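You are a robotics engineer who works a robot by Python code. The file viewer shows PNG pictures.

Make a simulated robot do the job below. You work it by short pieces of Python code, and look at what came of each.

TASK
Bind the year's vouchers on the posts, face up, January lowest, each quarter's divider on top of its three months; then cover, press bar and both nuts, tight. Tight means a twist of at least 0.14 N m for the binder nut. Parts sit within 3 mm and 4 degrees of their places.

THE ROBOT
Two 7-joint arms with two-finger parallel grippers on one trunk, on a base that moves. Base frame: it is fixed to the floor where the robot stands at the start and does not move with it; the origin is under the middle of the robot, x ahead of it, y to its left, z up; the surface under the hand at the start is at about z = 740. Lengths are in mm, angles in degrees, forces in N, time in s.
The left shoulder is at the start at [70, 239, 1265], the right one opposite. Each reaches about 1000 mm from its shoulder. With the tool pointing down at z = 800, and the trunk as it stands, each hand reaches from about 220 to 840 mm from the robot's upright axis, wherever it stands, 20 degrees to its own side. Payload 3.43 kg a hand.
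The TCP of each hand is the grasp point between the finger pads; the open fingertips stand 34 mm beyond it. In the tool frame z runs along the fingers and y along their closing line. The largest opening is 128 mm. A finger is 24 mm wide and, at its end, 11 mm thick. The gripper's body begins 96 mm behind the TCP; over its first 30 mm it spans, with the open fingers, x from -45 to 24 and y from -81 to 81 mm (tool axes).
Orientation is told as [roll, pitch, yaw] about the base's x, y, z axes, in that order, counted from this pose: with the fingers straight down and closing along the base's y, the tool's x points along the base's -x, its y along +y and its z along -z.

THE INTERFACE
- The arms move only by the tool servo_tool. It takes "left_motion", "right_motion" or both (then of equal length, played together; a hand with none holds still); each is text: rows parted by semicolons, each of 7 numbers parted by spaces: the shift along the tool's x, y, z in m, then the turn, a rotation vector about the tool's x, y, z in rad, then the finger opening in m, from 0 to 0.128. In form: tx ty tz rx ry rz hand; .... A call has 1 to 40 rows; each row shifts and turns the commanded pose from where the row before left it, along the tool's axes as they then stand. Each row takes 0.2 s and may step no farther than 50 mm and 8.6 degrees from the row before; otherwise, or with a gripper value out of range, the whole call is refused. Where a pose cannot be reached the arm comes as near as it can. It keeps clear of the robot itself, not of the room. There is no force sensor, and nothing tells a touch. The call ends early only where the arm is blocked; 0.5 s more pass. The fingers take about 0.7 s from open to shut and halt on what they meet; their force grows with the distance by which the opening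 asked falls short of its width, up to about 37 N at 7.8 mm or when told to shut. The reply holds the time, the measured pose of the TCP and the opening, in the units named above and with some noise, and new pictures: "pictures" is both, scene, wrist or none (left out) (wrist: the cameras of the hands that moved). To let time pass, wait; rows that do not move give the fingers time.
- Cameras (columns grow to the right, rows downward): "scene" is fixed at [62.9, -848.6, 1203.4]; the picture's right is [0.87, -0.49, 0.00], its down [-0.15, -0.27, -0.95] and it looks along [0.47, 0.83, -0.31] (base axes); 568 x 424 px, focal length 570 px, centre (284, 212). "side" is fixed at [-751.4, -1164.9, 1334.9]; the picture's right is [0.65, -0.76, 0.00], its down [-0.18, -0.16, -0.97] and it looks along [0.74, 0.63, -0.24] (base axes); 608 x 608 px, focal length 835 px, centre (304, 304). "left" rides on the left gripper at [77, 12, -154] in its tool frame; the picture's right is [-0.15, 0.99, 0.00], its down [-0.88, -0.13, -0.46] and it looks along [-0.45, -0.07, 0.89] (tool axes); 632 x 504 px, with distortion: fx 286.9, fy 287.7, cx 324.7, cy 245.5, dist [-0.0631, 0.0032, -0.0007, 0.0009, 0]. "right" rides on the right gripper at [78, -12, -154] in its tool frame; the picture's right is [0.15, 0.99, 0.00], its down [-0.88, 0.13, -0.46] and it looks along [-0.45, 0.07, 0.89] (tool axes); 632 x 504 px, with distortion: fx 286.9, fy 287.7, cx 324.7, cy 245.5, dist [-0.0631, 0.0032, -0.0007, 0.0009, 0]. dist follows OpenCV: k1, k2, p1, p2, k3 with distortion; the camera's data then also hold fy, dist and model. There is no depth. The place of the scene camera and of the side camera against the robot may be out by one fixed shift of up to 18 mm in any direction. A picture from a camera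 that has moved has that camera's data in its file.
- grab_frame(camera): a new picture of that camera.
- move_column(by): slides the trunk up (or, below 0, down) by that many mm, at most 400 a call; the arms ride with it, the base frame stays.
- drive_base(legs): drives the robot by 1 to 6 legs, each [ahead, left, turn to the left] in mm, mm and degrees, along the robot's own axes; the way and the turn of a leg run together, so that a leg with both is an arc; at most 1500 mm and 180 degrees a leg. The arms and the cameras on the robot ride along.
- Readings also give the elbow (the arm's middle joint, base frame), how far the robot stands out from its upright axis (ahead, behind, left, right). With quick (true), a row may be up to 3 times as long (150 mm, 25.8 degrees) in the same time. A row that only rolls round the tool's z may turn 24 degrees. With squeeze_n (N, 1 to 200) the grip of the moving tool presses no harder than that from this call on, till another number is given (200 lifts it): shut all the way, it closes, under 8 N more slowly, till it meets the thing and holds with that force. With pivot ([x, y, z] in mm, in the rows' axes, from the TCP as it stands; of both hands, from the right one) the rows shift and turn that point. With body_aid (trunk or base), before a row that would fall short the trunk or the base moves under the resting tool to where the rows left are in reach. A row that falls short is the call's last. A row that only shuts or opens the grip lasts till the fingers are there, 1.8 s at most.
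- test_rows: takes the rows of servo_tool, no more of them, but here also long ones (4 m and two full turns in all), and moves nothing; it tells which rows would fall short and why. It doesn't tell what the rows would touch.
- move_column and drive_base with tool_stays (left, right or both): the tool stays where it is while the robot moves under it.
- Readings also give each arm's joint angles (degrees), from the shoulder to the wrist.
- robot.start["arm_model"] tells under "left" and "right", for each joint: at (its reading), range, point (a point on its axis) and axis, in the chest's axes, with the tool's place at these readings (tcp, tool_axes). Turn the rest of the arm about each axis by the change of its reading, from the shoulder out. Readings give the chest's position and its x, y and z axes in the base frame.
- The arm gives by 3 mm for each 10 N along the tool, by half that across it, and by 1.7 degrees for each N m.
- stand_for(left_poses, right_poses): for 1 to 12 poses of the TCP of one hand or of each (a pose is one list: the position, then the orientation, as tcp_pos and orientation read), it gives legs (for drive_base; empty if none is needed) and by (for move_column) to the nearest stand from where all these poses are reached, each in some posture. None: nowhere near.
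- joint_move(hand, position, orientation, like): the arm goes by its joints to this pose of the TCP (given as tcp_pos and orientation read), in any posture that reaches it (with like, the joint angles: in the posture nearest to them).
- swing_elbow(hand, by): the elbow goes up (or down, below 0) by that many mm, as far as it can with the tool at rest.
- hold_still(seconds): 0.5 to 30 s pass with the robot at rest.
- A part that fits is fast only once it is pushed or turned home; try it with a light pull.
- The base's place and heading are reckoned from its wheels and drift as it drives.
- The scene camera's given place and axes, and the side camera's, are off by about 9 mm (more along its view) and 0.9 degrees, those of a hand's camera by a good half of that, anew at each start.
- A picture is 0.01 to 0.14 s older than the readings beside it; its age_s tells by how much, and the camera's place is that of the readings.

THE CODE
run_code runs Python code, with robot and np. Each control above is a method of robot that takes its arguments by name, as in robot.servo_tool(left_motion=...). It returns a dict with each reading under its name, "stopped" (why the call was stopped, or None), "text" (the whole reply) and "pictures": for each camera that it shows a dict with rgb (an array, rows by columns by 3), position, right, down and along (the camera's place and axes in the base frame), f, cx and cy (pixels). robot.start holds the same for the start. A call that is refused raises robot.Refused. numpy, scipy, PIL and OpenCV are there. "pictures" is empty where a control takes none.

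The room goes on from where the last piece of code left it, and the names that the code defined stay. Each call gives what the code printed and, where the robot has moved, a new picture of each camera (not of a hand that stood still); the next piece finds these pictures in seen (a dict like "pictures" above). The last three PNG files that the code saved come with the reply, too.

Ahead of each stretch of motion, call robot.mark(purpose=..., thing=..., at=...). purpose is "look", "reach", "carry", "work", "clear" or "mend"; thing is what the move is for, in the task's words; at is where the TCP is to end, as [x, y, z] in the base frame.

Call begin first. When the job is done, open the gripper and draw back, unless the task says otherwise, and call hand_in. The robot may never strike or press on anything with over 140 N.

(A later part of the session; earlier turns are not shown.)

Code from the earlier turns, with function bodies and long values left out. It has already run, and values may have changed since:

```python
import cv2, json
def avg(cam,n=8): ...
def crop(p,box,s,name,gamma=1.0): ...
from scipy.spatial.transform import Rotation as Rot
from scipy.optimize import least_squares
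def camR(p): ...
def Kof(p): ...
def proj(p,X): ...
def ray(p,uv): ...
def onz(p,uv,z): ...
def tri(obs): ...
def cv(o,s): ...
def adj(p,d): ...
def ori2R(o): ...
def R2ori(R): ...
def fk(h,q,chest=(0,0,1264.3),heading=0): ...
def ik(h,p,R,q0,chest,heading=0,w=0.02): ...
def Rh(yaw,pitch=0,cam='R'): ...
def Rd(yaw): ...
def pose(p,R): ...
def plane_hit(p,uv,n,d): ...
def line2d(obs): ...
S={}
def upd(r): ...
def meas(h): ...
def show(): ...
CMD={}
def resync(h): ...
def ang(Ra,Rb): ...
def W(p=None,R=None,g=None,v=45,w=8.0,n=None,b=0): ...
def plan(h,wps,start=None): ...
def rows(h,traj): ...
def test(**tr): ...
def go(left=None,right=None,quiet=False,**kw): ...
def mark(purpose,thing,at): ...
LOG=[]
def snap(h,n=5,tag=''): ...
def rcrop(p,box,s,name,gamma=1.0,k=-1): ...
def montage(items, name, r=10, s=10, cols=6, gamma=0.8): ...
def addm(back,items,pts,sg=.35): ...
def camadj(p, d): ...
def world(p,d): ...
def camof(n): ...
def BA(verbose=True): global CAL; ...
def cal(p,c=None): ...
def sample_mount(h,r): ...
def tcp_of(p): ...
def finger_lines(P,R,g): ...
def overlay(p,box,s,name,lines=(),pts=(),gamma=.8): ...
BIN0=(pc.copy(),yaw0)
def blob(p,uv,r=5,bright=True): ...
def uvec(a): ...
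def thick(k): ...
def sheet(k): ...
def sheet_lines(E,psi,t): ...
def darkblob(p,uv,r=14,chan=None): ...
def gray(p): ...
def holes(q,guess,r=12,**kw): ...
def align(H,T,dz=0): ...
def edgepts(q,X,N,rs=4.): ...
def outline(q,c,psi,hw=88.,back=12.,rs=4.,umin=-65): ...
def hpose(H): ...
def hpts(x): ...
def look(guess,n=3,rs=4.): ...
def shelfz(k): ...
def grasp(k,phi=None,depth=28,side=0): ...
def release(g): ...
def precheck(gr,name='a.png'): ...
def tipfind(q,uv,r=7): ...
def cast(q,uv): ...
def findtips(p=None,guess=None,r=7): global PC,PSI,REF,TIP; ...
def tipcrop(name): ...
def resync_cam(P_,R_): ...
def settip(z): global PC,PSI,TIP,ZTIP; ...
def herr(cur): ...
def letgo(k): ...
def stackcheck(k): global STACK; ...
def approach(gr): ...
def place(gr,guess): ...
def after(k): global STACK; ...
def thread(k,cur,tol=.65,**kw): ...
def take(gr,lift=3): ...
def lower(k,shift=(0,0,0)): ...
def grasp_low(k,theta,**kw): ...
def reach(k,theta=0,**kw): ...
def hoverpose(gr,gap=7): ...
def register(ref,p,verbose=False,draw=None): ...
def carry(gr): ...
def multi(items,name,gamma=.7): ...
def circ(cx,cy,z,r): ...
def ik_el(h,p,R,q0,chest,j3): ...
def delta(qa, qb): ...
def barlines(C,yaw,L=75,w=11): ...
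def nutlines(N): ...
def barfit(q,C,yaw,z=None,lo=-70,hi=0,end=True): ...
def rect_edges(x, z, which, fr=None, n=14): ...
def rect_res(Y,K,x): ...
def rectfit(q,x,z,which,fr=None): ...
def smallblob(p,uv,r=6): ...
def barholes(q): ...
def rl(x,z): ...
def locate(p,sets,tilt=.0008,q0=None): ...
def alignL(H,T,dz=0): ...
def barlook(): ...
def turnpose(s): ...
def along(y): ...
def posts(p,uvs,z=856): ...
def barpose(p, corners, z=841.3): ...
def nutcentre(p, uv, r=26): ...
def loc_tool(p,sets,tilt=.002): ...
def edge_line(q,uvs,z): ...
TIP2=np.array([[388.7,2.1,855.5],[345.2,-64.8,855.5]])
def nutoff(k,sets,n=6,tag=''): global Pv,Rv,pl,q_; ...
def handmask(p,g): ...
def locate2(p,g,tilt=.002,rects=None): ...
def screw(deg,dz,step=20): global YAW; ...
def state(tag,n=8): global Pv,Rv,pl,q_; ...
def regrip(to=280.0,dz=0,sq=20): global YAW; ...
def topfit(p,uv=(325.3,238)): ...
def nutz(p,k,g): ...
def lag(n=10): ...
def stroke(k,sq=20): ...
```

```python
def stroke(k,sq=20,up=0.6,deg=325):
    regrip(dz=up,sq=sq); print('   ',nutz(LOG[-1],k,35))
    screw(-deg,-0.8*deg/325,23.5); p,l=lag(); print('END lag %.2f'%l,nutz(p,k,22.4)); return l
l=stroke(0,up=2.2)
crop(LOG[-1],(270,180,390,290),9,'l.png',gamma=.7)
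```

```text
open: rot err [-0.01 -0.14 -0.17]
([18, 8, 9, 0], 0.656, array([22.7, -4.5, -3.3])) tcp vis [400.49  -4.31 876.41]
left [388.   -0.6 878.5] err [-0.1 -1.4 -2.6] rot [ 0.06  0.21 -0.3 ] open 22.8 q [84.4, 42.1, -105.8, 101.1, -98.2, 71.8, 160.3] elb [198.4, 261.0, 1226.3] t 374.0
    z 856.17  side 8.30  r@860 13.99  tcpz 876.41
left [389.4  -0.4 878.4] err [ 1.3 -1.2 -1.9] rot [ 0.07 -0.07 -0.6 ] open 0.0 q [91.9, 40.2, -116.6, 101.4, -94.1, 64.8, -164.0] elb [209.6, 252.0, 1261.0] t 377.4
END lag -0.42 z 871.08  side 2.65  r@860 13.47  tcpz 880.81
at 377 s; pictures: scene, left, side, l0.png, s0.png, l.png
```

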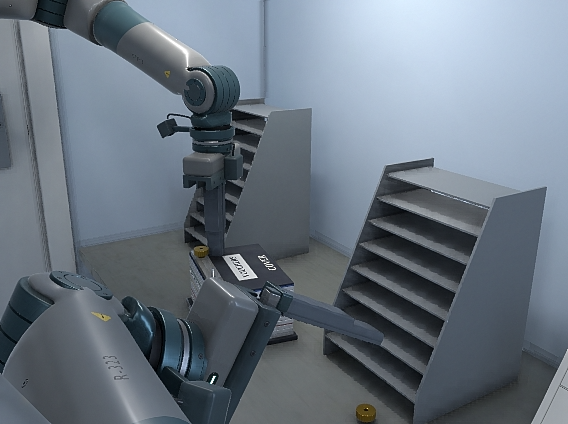

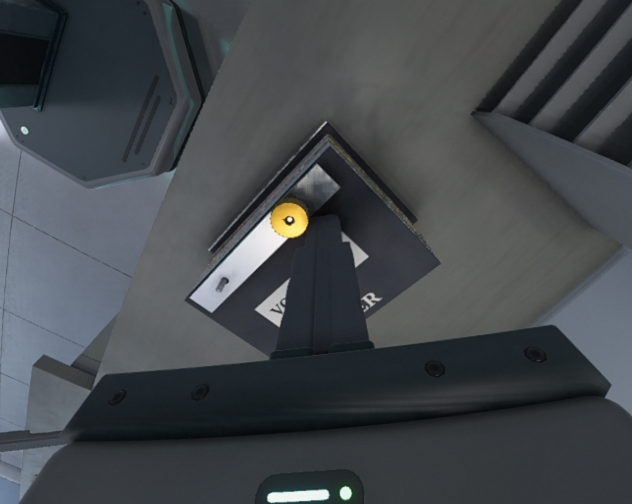

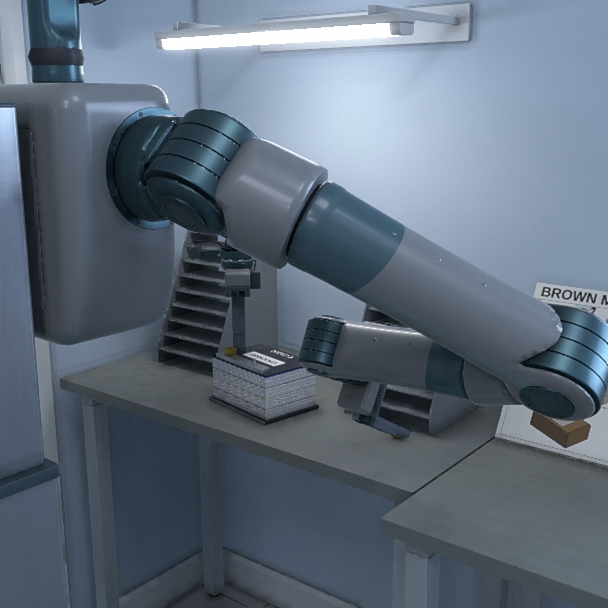

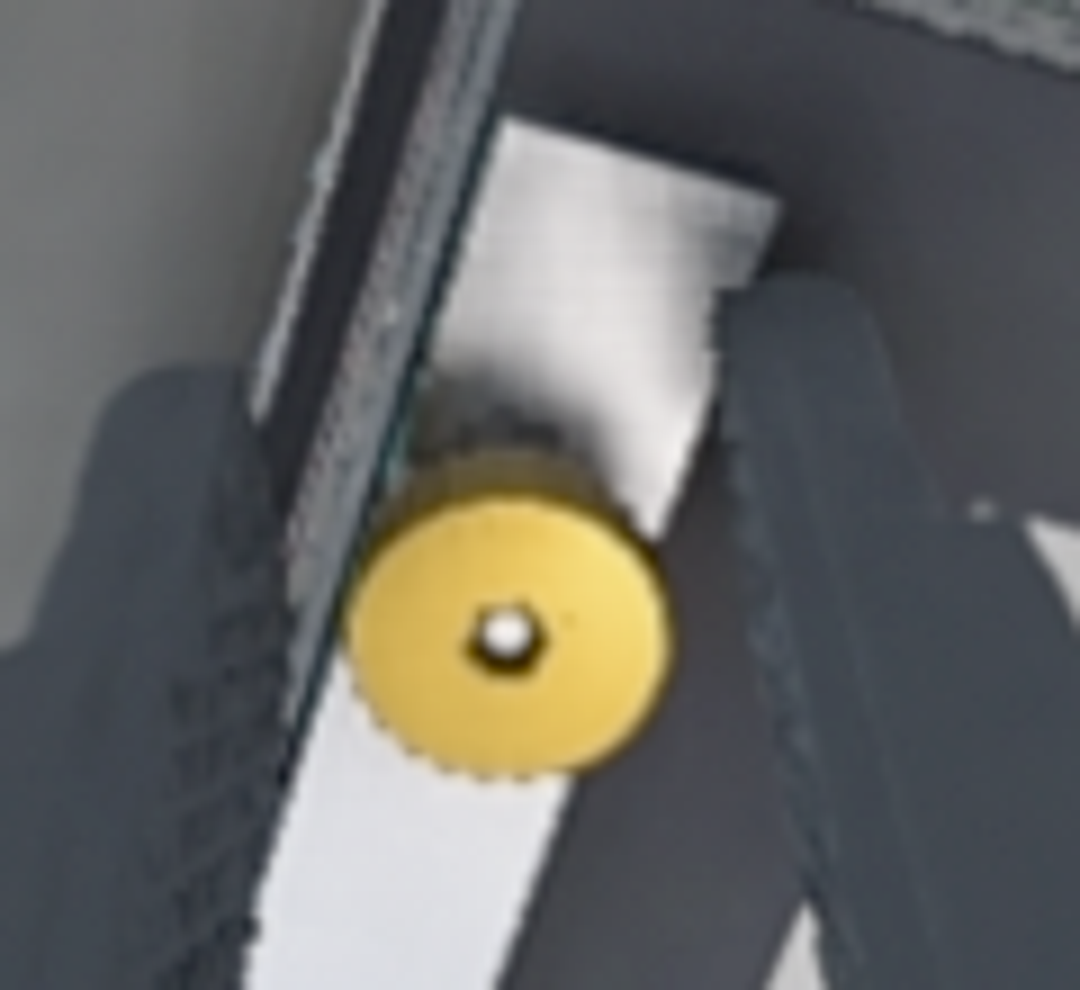

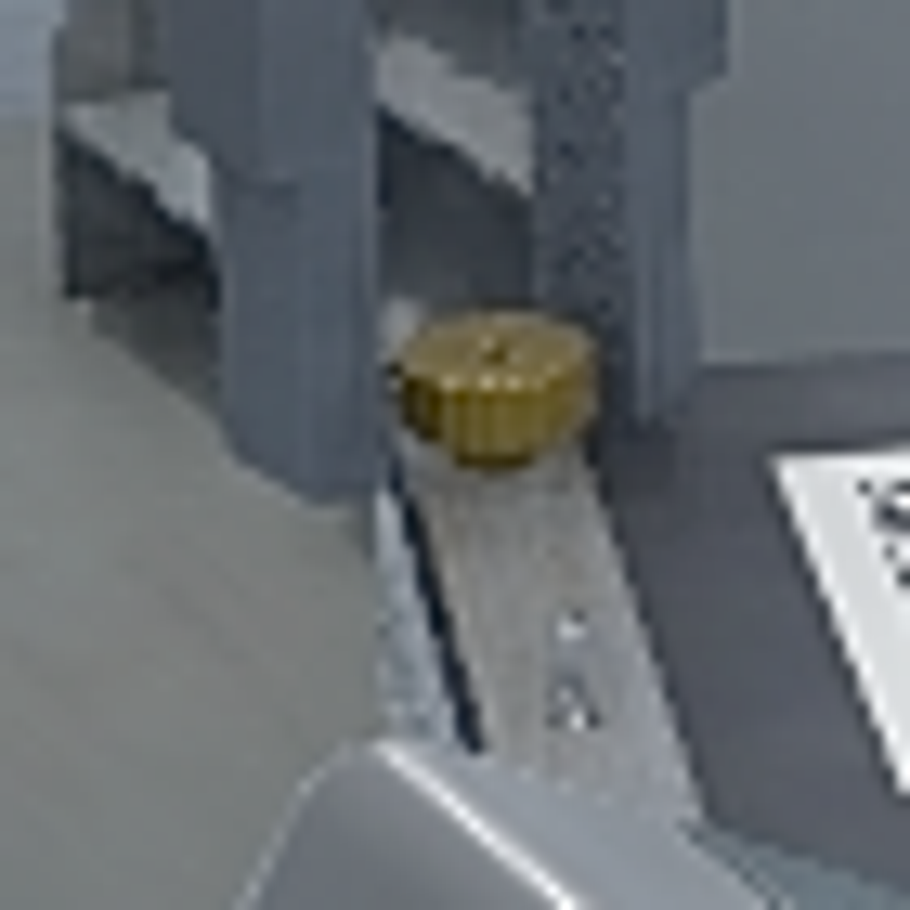

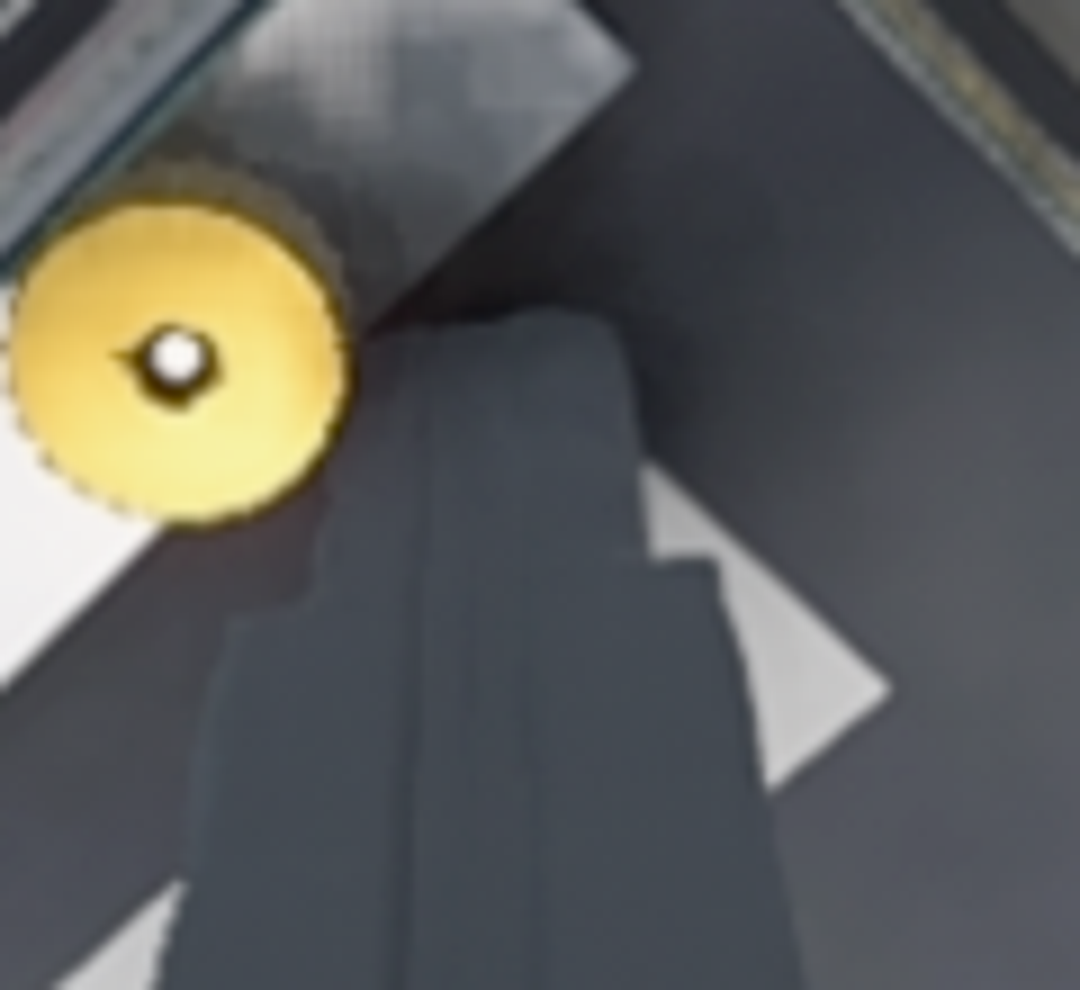

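```python
pl=snap('left',12,'mishap'); P_,R_=tcp_of(pl); print(P_,R2ori(R_)); show()
crop(pl,(175,110,455,370),4.5,'l.png',gamma=.7)
ps=avg('scene',8); crop(ps,(160,210,320,350),7,'s.png',gamma=.7)
pd_=avg('side',8); crop(pd_,(190,325,340,435),8,'d.png',gamma=.7)
```

```text
[390.23   0.36 878.8 ] [  0.33  -0.05 -45.42]
left [389.4, -0.4, 878.4] [0.1, 0.0, -45.6] open 0.0 q [91.9, 40.2, -116.6, 101.4, -94.1, 64.8, -164.0] elb [209.6, 252.0, 1261.0]
right [289.4, -470.6, 901.9] [-60.3, -0.4, 92.6] open 118.1 q [45.4, 54.7, -95.3, 141.6, -19.4, -85.8, 3.1] elb [66.3, -815.3, 1069.1]
t 377.4 chest [-198.0, -245.1, 1264.6] stopped None
at 377 s; pictures: l.png, s.png, d.png
```

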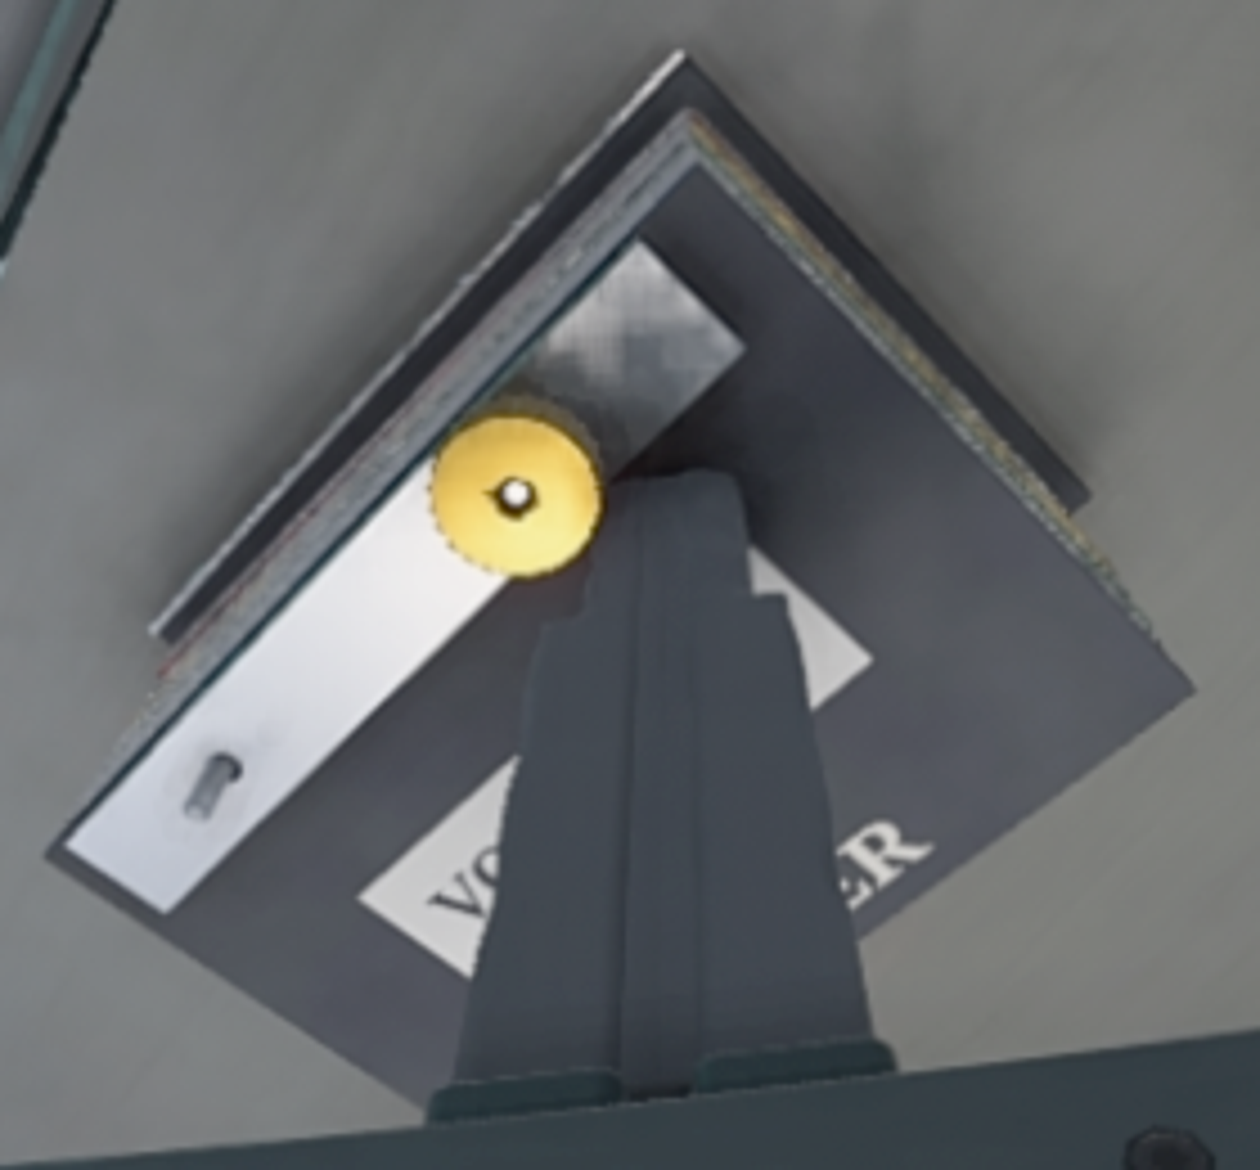

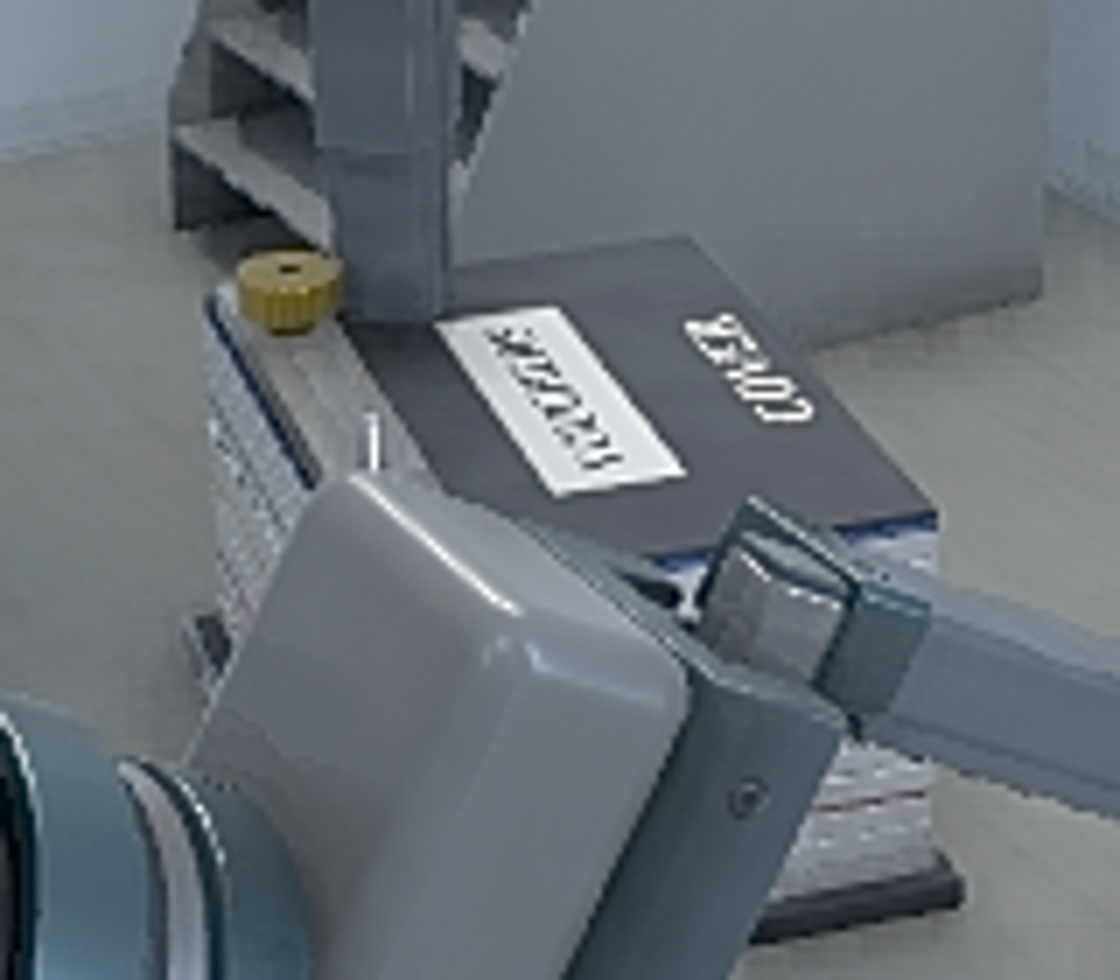

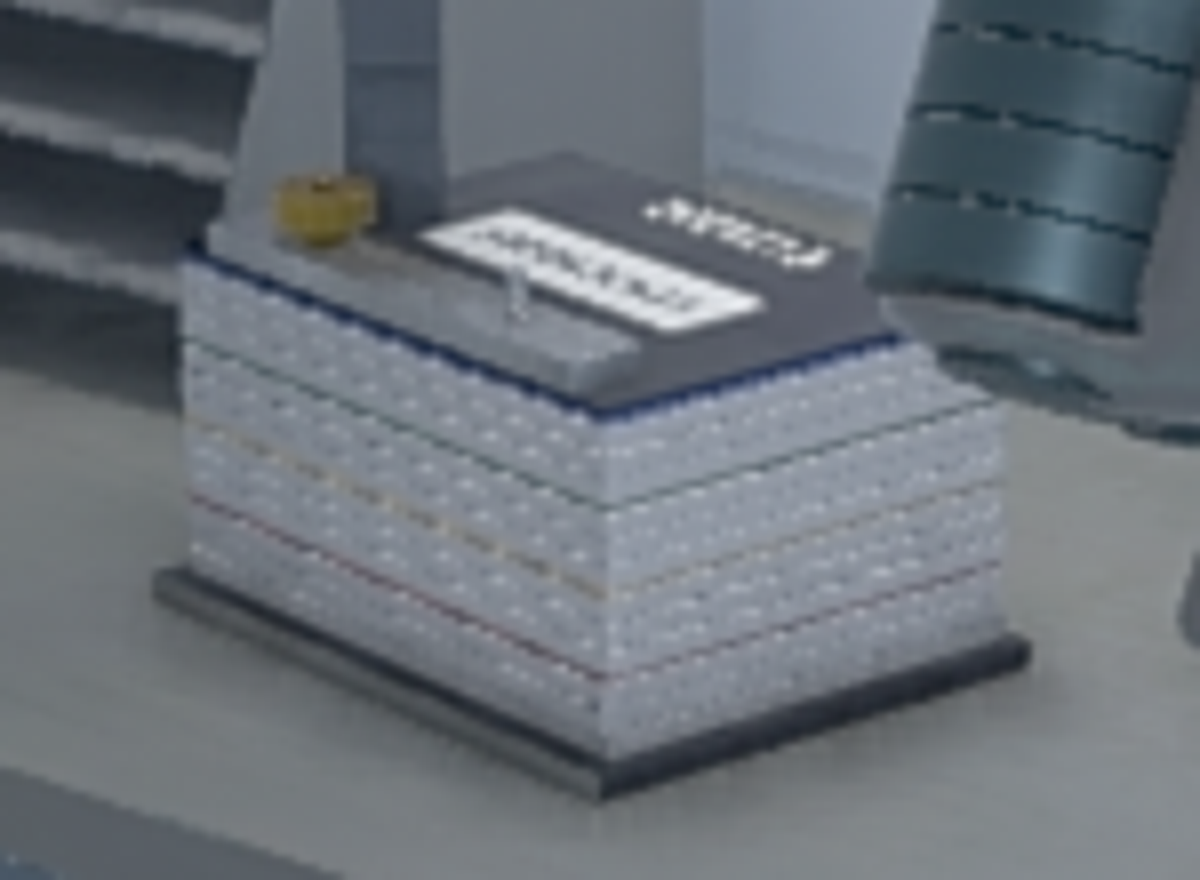

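```python
c_=cv((175,110),4.5); qM=cal(pl)
T_=posts(pl,[c_(516,493),c_(200,806)],855.5)
cs=onz(qM,[c_(357,898),c_(873,660)],835.2); print(cs,np.linalg.norm(cs[0]-cs[1]))
d=T_[1]-T_[0]; yw=np.degrees(np.arctan2(-d[0],d[1]))%360
mid=T_.mean(0); print('binder centre now',mid-51*uvec(yw),'first',BIN0[0]-51*uvec(BIN0[1]),'turn',yw-BIN0[1])
# the label's and the posts' places relative to each other, as before
def binder_model(mid,yw):
    m0=np.array([366.95,-31.35,855.5]); y0=147.0; Rz=Rot.from_euler('z',yw-y0,degrees=True).as_matrix()
    c=mid+Rz@(np.array([410.21,-60.24,855.5])-m0)
    return np.array([c[0],c[1],145.9+yw-y0,15.25,51.97])
LABn=binder_model(mid,yw); print(LABn,cs.mean(0))
# fit the label where it shows
m=handmask(pl,0)
def fitrect_masked(q,x,z,m,fixsize=True):
    x=np.array(x,float)
    for it in range(3):
        X,N,K=rect_edges(x,z,range(4),{k:(-.94,.94) if k<2 else (-.82,.82) for k in range(4)},n=40)
        uv=proj(q,X).round().astype(int); ok=(uv[:,0]>8)&(uv[:,0]<624)&(uv[:,1]>8)&(uv[:,1]<496); ok[ok]&=m[uv[ok,1],uv[ok,0]]==0
        X,N,K=X[ok],N[ok],K[ok]; e,sg=edgepts(q,X,N,4 if it==0 else 2); ok=sg>.5; Y=onz(q,e[ok],z)
        s=least_squares(lambda y:rect_res(Y,K[ok],np.r_[y,x[3:]])/.15,x[:3],loss='cauchy'); x[:3]=s.x
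    return x,np.bincount(K[ok],minlength=4),np.median(abs(s.fun))*.15
print(fitrect_masked(qM,LABn,835.2,m))
```

```text
[[363.9, -2.1, 855.5], [351.2, -78.6, 855.5]] len 77.6 mid [357.5 -40.3 855.5] yaw 170.5
[[386.26 -97.31 835.2 ]
 [432.74  -0.34 835.2 ]] 107.539909855785
binder centre now [407.84 -48.73 855.5 ] first [413.51 -59.97 802.35] turn 22.1501145400741
[408.73 -49.56 169.44  15.25  51.97] [409.5  -48.83 835.2 ]
(array([409.63, -48.4 , 170.9 ,  15.25,  51.97]), array([10,  2, 21, 13]), np.float64(0.03451762342599629))
at 377 s; pictures: none, as the robot has not moved
```

```python
p0=CMD['left'][0]; tgt=np.array([363.3,-1.5,900.0])
mark('mend','first nut (grip it anew)',[363.3,-1.5,883])
t=[[p0+[2.5,0,6],Rd(-45),0],[p0+[3,0,26],Rd(-45),0]]
n_=7
for i in range(1,n_+1):
    s=i/n_; t.append([(p0+[3,0,26])*(1-s)+(tgt+[0,0,3])*s,Rd(-45+8.5*i),35*min(1,s*1.5)])
y_=-45+8.5*n_; n_=int(np.ceil((280-y_)/23.5))
for i in range(1,n_+1): t.append([tgt+[0,0,3*(1-i/n_)],Rd(y_+(280-y_)*i/n_),35])
go(left=t); YAW=280.0
pl=snap('left',10,'rehover'); P_,R_=tcp_of(pl); print(P_,R2ori(R_))
crop(pl,(200,110,480,370),4.5,'l.png',gamma=.7)
LAB3,cnt,res=fitrect_masked(cal(pl),[409.63,-48.4,170.9,15.25,51.97],835.2,handmask(pl,35)); print(LAB3,cnt,res)
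```

```text
left [363.6  -2.7 898.3] err [ 0.3 -1.2 -1.7] rot [ 0.41 -0.03 -0.4 ] open 35.3 q [86.7, 43.9, -106.6, 107.2, -98.6, 73.0, 164.3] elb [190.7, 271.9, 1240.2] t 382.3
[364.59  -2.25 899.02] [  0.17   0.33 -80.27]
[406.36 -51.14 173.    15.25  51.97] [16  9 20 37] 0.01571566966296878
at 382 s; pictures: scene, left, side, l.png
```

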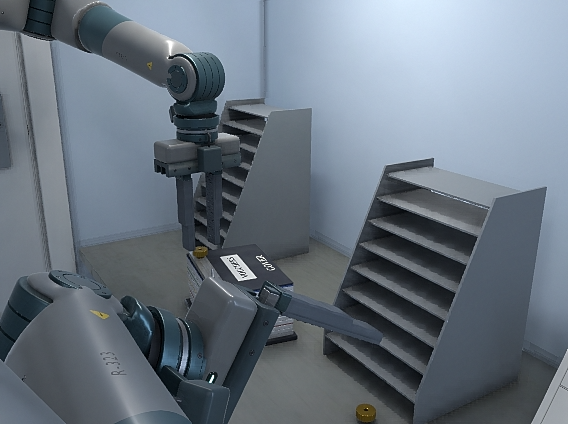

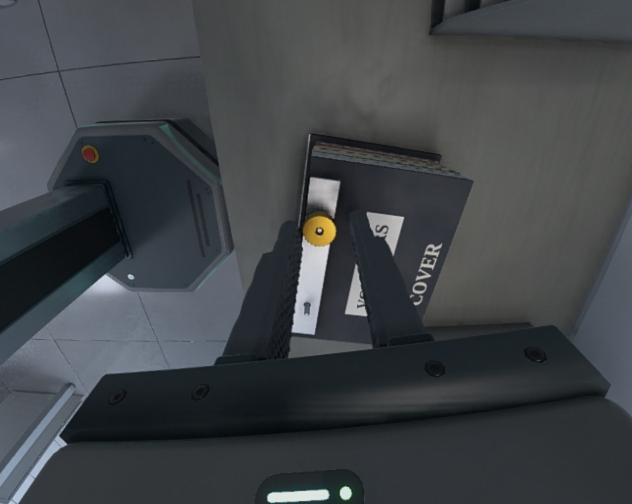

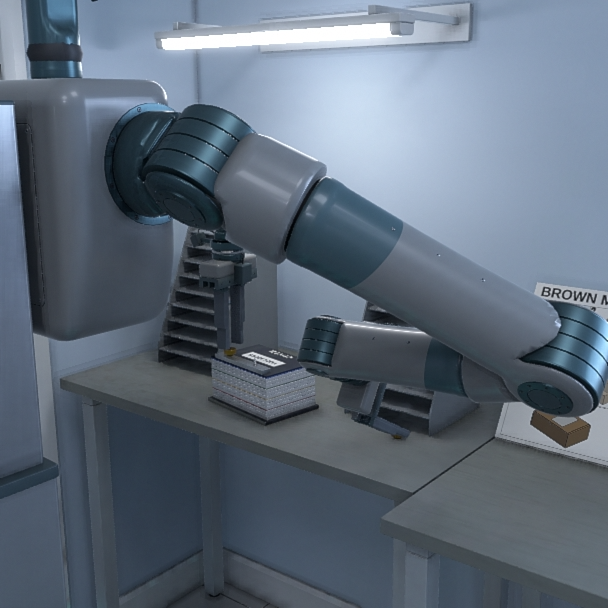

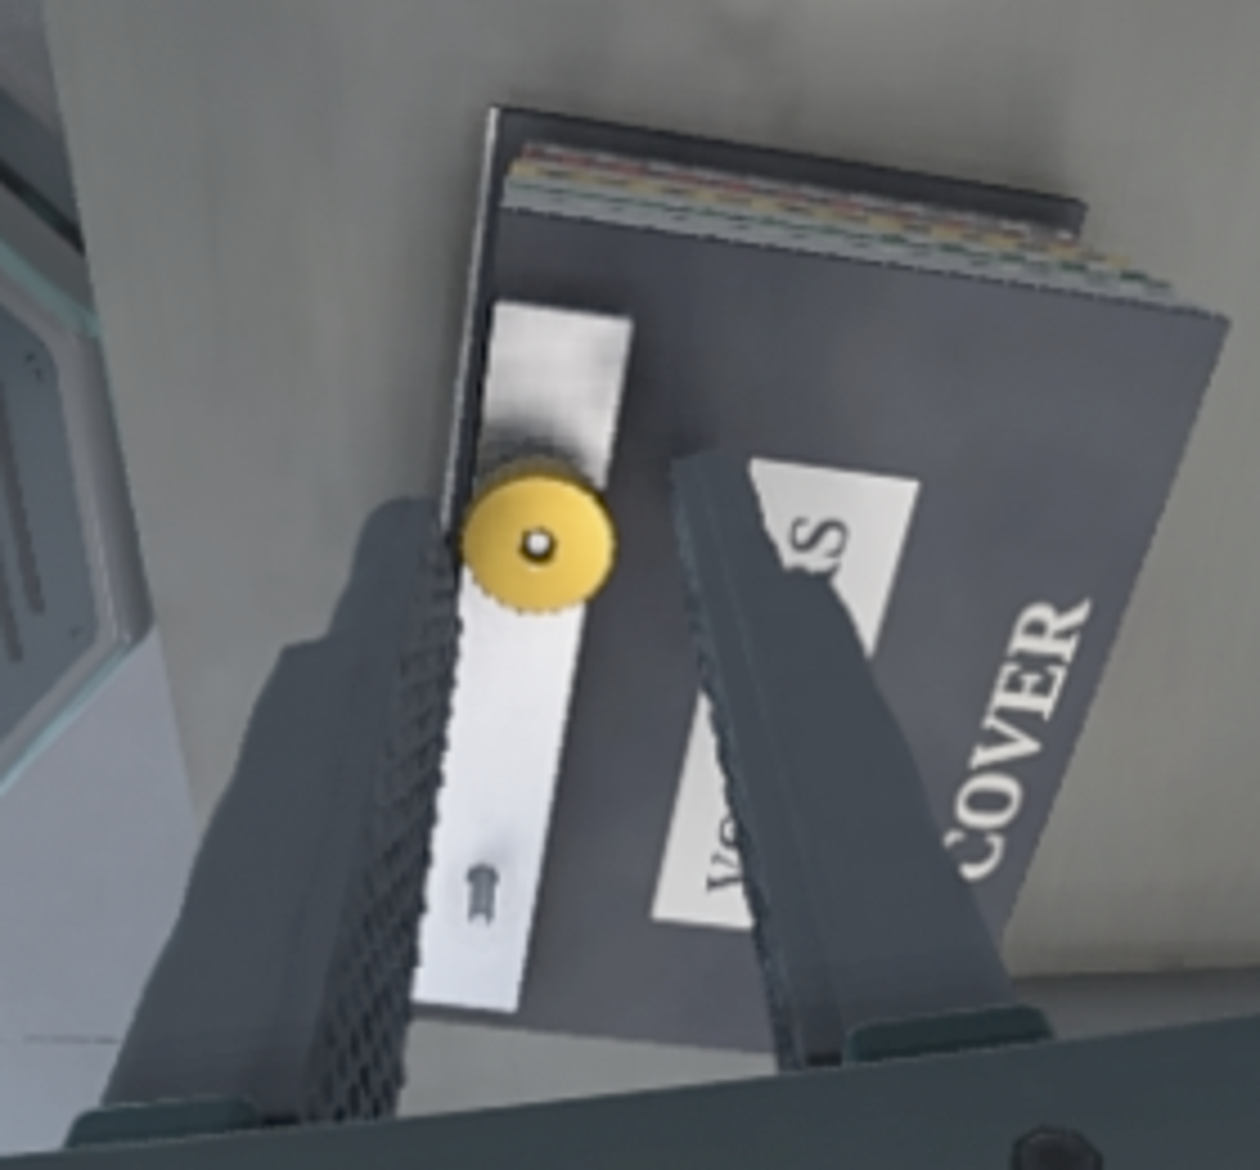

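```python
LAB2=LAB3.copy(); q_,Pv,Rv,info=locate2(pl,35); print(info,Pv,R2ori(Rv))
c_=cv((200,110),4.5)
T_=onz(q_,[c_(538,543),c_(481,915)],855.5); d=T_[1]-T_[0]; print(T_,np.linalg.norm(d),np.degrees(np.arctan2(-d[0],d[1]))%360)
print('holes',onz(q_,[c_(484,876)],843), 'bar corners',onz(q_,[c_(495,301),c_(633,318),c_(517,1011)],843))
print('base corners',onz(q_,[c_(501,110),c_(1086,204)],749.5),'cover',onz(q_,[c_(499,207),c_(1230,322)],835.2))
TIP2=np.array([T_[0],T_[0]+80*d/np.linalg.norm(d)])
print('nut in tool',(T_[0]-Pv)@Rv,'cmd',CMD['left'][0])
crop(pl,(285,200,355,330),9,'l.png',gamma=.8)
```

```text
([9, 6, 12, 22], 0.02, array([-0.8,  0.6,  1.7])) [364.06  -1.72 900.76] [  0.17   0.32 -80.1 ]
[[360.09  -5.76 855.5 ]
 [349.97 -83.72 855.5 ]] 78.61197015214621 172.60618635262855
holes [[349.91 -84.18 843.  ]] bar corners [[ 352.54   31.03  843.  ]
 [ 374.88   28.69  843.  ]
 [ 356.64 -120.31  843.  ]]
base corners [[349.65  51.4  749.5 ]
 [483.18  34.59 749.5 ]] cover [[352.86  44.51 835.2 ]
 [477.51  28.8  835.2 ]]
nut in tool [-3.55 -4.73 45.23] cmd [363.3  -1.5 900. ]
at 382 s; pictures: l.png
```

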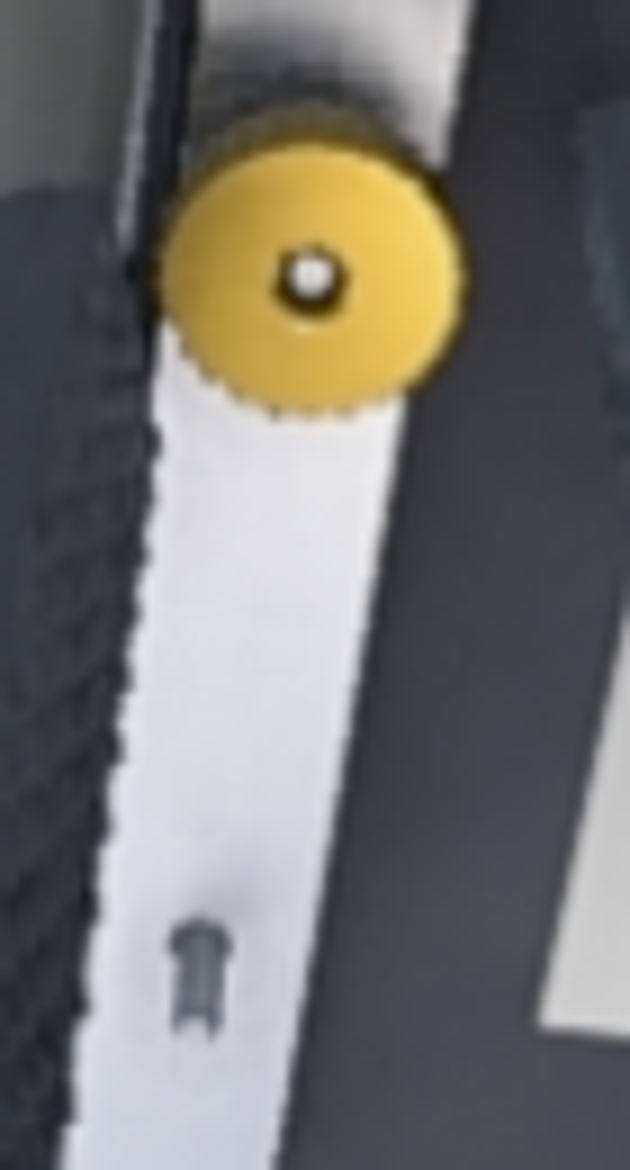

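```python
def tippx(p,uv,r=5):
    x0,y0=int(round(uv[0]))-r,int(round(uv[1]))-r; b=p['rgb'][y0:y0+2*r+1,x0:x0+2*r+1,2].astype(float)
    m=np.clip(b-(b.max()*.75+np.median(b)*.25)*.85,0,None); Y,X=np.mgrid[0:2*r+1,0:2*r+1]
    return np.array([x0+.5+(m*X).sum()/m.sum(),y0+.5+(m*Y).sum()/m.sum()])
def centred(k,tag='open',n=5,g=35):
    global pl,q_,Pv,Rv
    pl=snap('left',n,tag); q_,Pv,Rv,info=locate2(pl,g)
    off=(TIP2[k]-Pv)@Rv; P,R=tcp_of(pl)
    print(tag,info,'tcp vis',Pv,'nut in tool',off,'yaw err %.2f'%np.degrees(Rot.from_matrix(R@CMD['left'][1].T).as_rotvec())[2],'|',nutz(pl,k,g))
    if info[1]>.08 or np.abs(info[2]).max()>6: raise RuntimeError('binder has moved')
    return off
go(left=plan('left',[W(CMD['left'][0]+[-4,-4,-3],n=1),W(CMD['left'][0]+[-4,-4,-17.5],n=2)]))
off=centred(0)
crop(pl,(270,180,390,290),9,'l.png',gamma=.7)
ps=avg('scene',8); crop(ps,(170,220,240,290),13,'s.png',gamma=.7)
```

```text
left [359.1  -6.9 880.8] err [-0.2 -1.4 -1.7] rot [ 0.51 -0.01 -0.5 ] open 35.3 q [85.0, 43.3, -107.0, 107.0, -100.3, 72.0, 165.1] elb [193.6, 266.3, 1230.8] t 383.3
open ([7, 8, 7, 24], 0.016, array([0.9, 0.6, 1.7])) tcp vis [360.39  -5.62 883.11] nut in tool [-0.26 -0.39 27.61] yaw err -0.40 | z 855.97  side 0.54  r@860 11.45  tcpz 883.11
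at 383 s; pictures: scene, left, side, l.png, s.png
```

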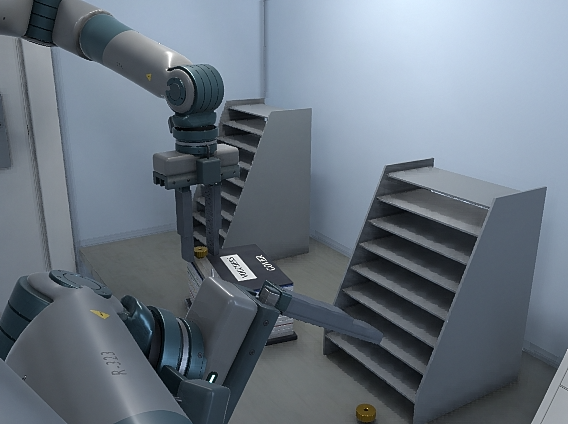

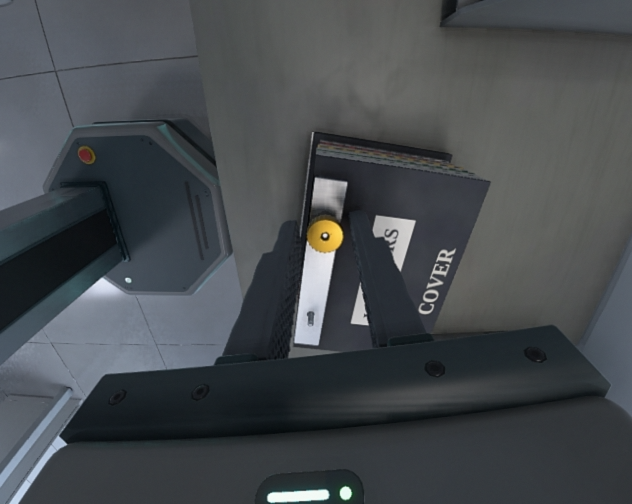

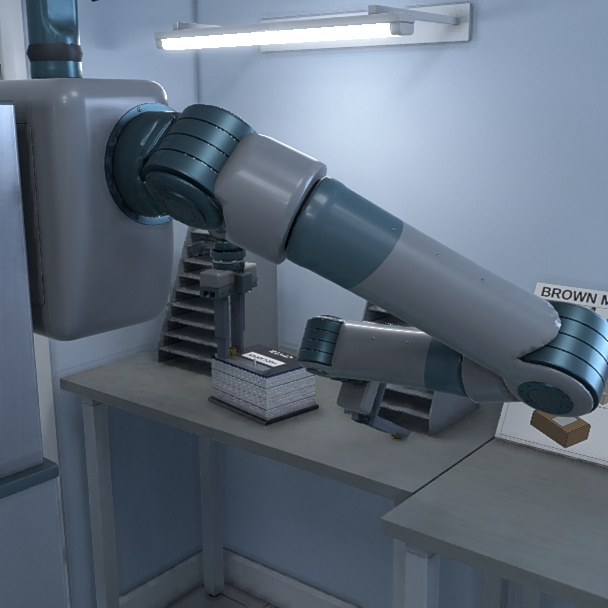

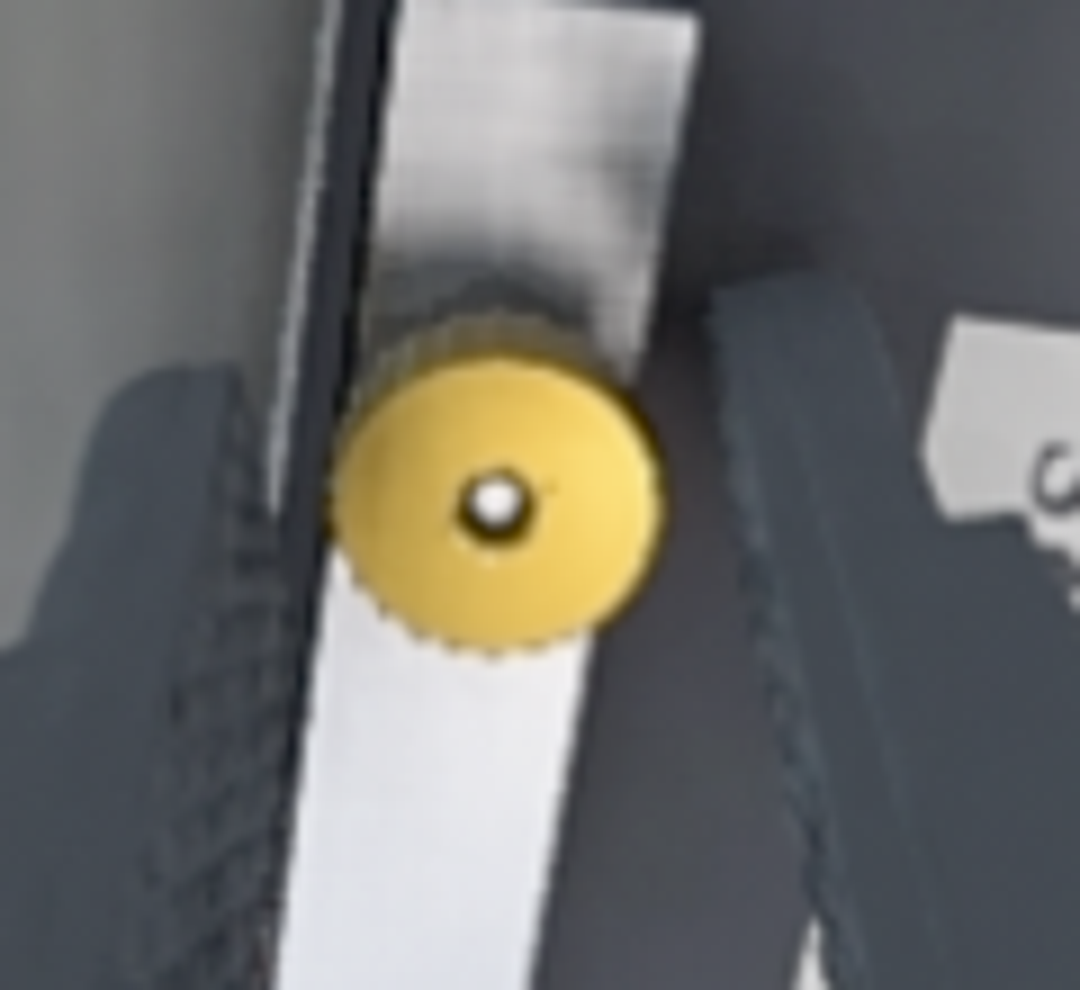

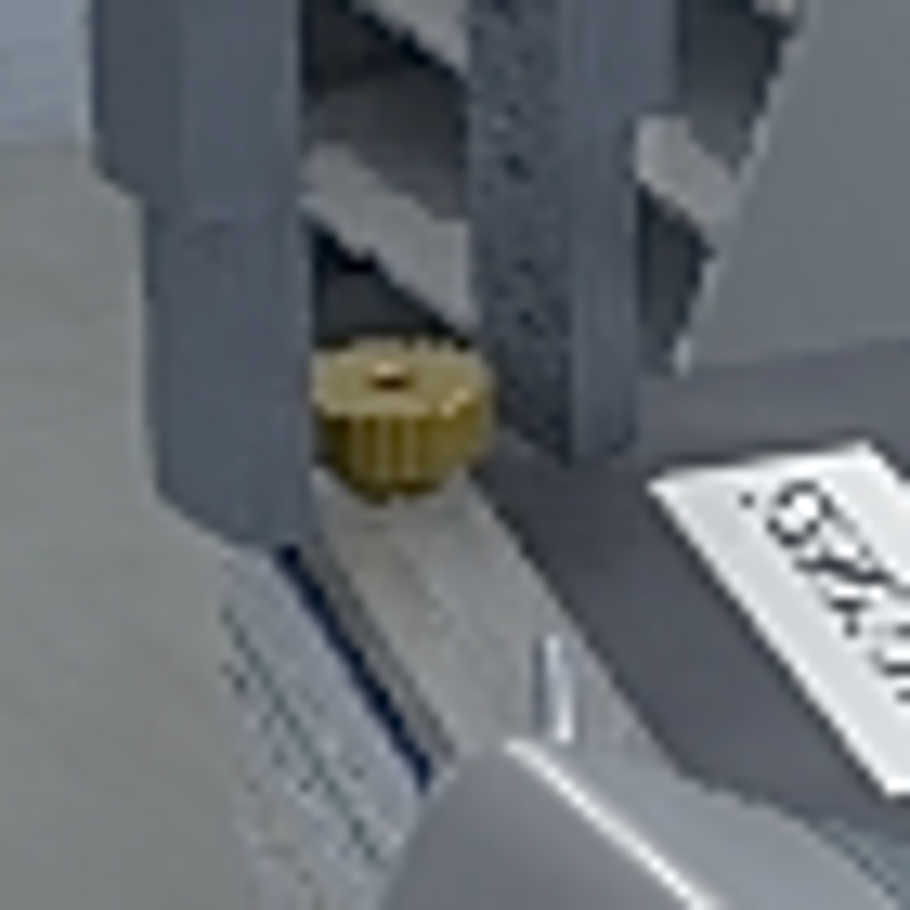

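```python
mark('work','first nut (screw down tight)',[360,-6,882])
go(left=plan('left',[W(g=0,n=1)]),squeeze_n=20)
p_,l=lag(); print('gripped lag %.2f'%l)
for i in range(3):
    screw(-108,-0.2,22); p_,l=lag(); 
    print('yaw',YAW,'lag %.2f'%l,'open',S['left_opening'])
    try: print('   ',locate2(p_,22.4)[1::2],nutz(p_,0,22.4))
    except Exception as e: print(e)
    if l>0.05 or S['left_opening']<21: break
crop(p_,(270,180,390,290),9,'l.png',gamma=.7)
```

```text
left [358.9  -7.3 881. ] err [-0.4 -1.8 -1.5] rot [ 0.41 -0.03 -0.5 ] open 23.7 q [84.9, 43.3, -106.9, 107.1, -100.4, 72.0, 165.2] elb [194.6, 269.2, 1230.7] t 384.2
gripped lag -0.40
left [358.9  -4.8 878.9] err [-0.4  0.7 -3.4] rot [ 0.49 -0.07 -0.4 ] open 23.8 q [89.8, 42.2, -114.1, 107.3, -98.3, 67.3, 58.2] elb [203.2, 263.4, 1252.9] t 385.9
yaw 172.0 lag -0.29 open 23.8
    (array([360.69,  -5.05, 881.93]), ([24, 24, 24, 24], 0.018, array([ 1.9, -0.9,  1.2]))) z 857.23  side 0.93  r@860 11.43  tcpz 881.93
left [358.9  -6.5 879.8] err [-0.4 -1.  -2.3] rot [ 0.13  0.27 -0.4 ] open 22.7 q [92.2, 41.2, -117.7, 106.8, -96.2, 64.5, -50.2] elb [204.8, 255.0, 1268.4] t 387.5
yaw 64.0 lag -0.28 open 22.7
    (array([359.67,  -7.26, 882.05]), ([20, 24, 24, 0], 0.01, array([ 0.1, -0.2,  1.1]))) z 860.51  side 0.14  r@860 11.61  tcpz 882.05
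left [360.4  -6.4 880.3] err [ 1.1 -0.9 -1.6] rot [ 0.5  -0.06 -0.4 ] open 23.6 q [93.6, 40.2, -120.7, 106.6, -96.3, 62.4, -157.4] elb [210.2, 249.9, 1278.8] t 389.2
yaw -44.0 lag -0.26 open 23.6
    (array([361.09,  -5.57, 881.89]), ([7, 10, 0, 4], 0.032, array([0. , 1.4, 1.6]))) z 857.69  side 1.15  r@860 11.69  tcpz 881.89
at 389 s; pictures: scene, left, side, l.png
```

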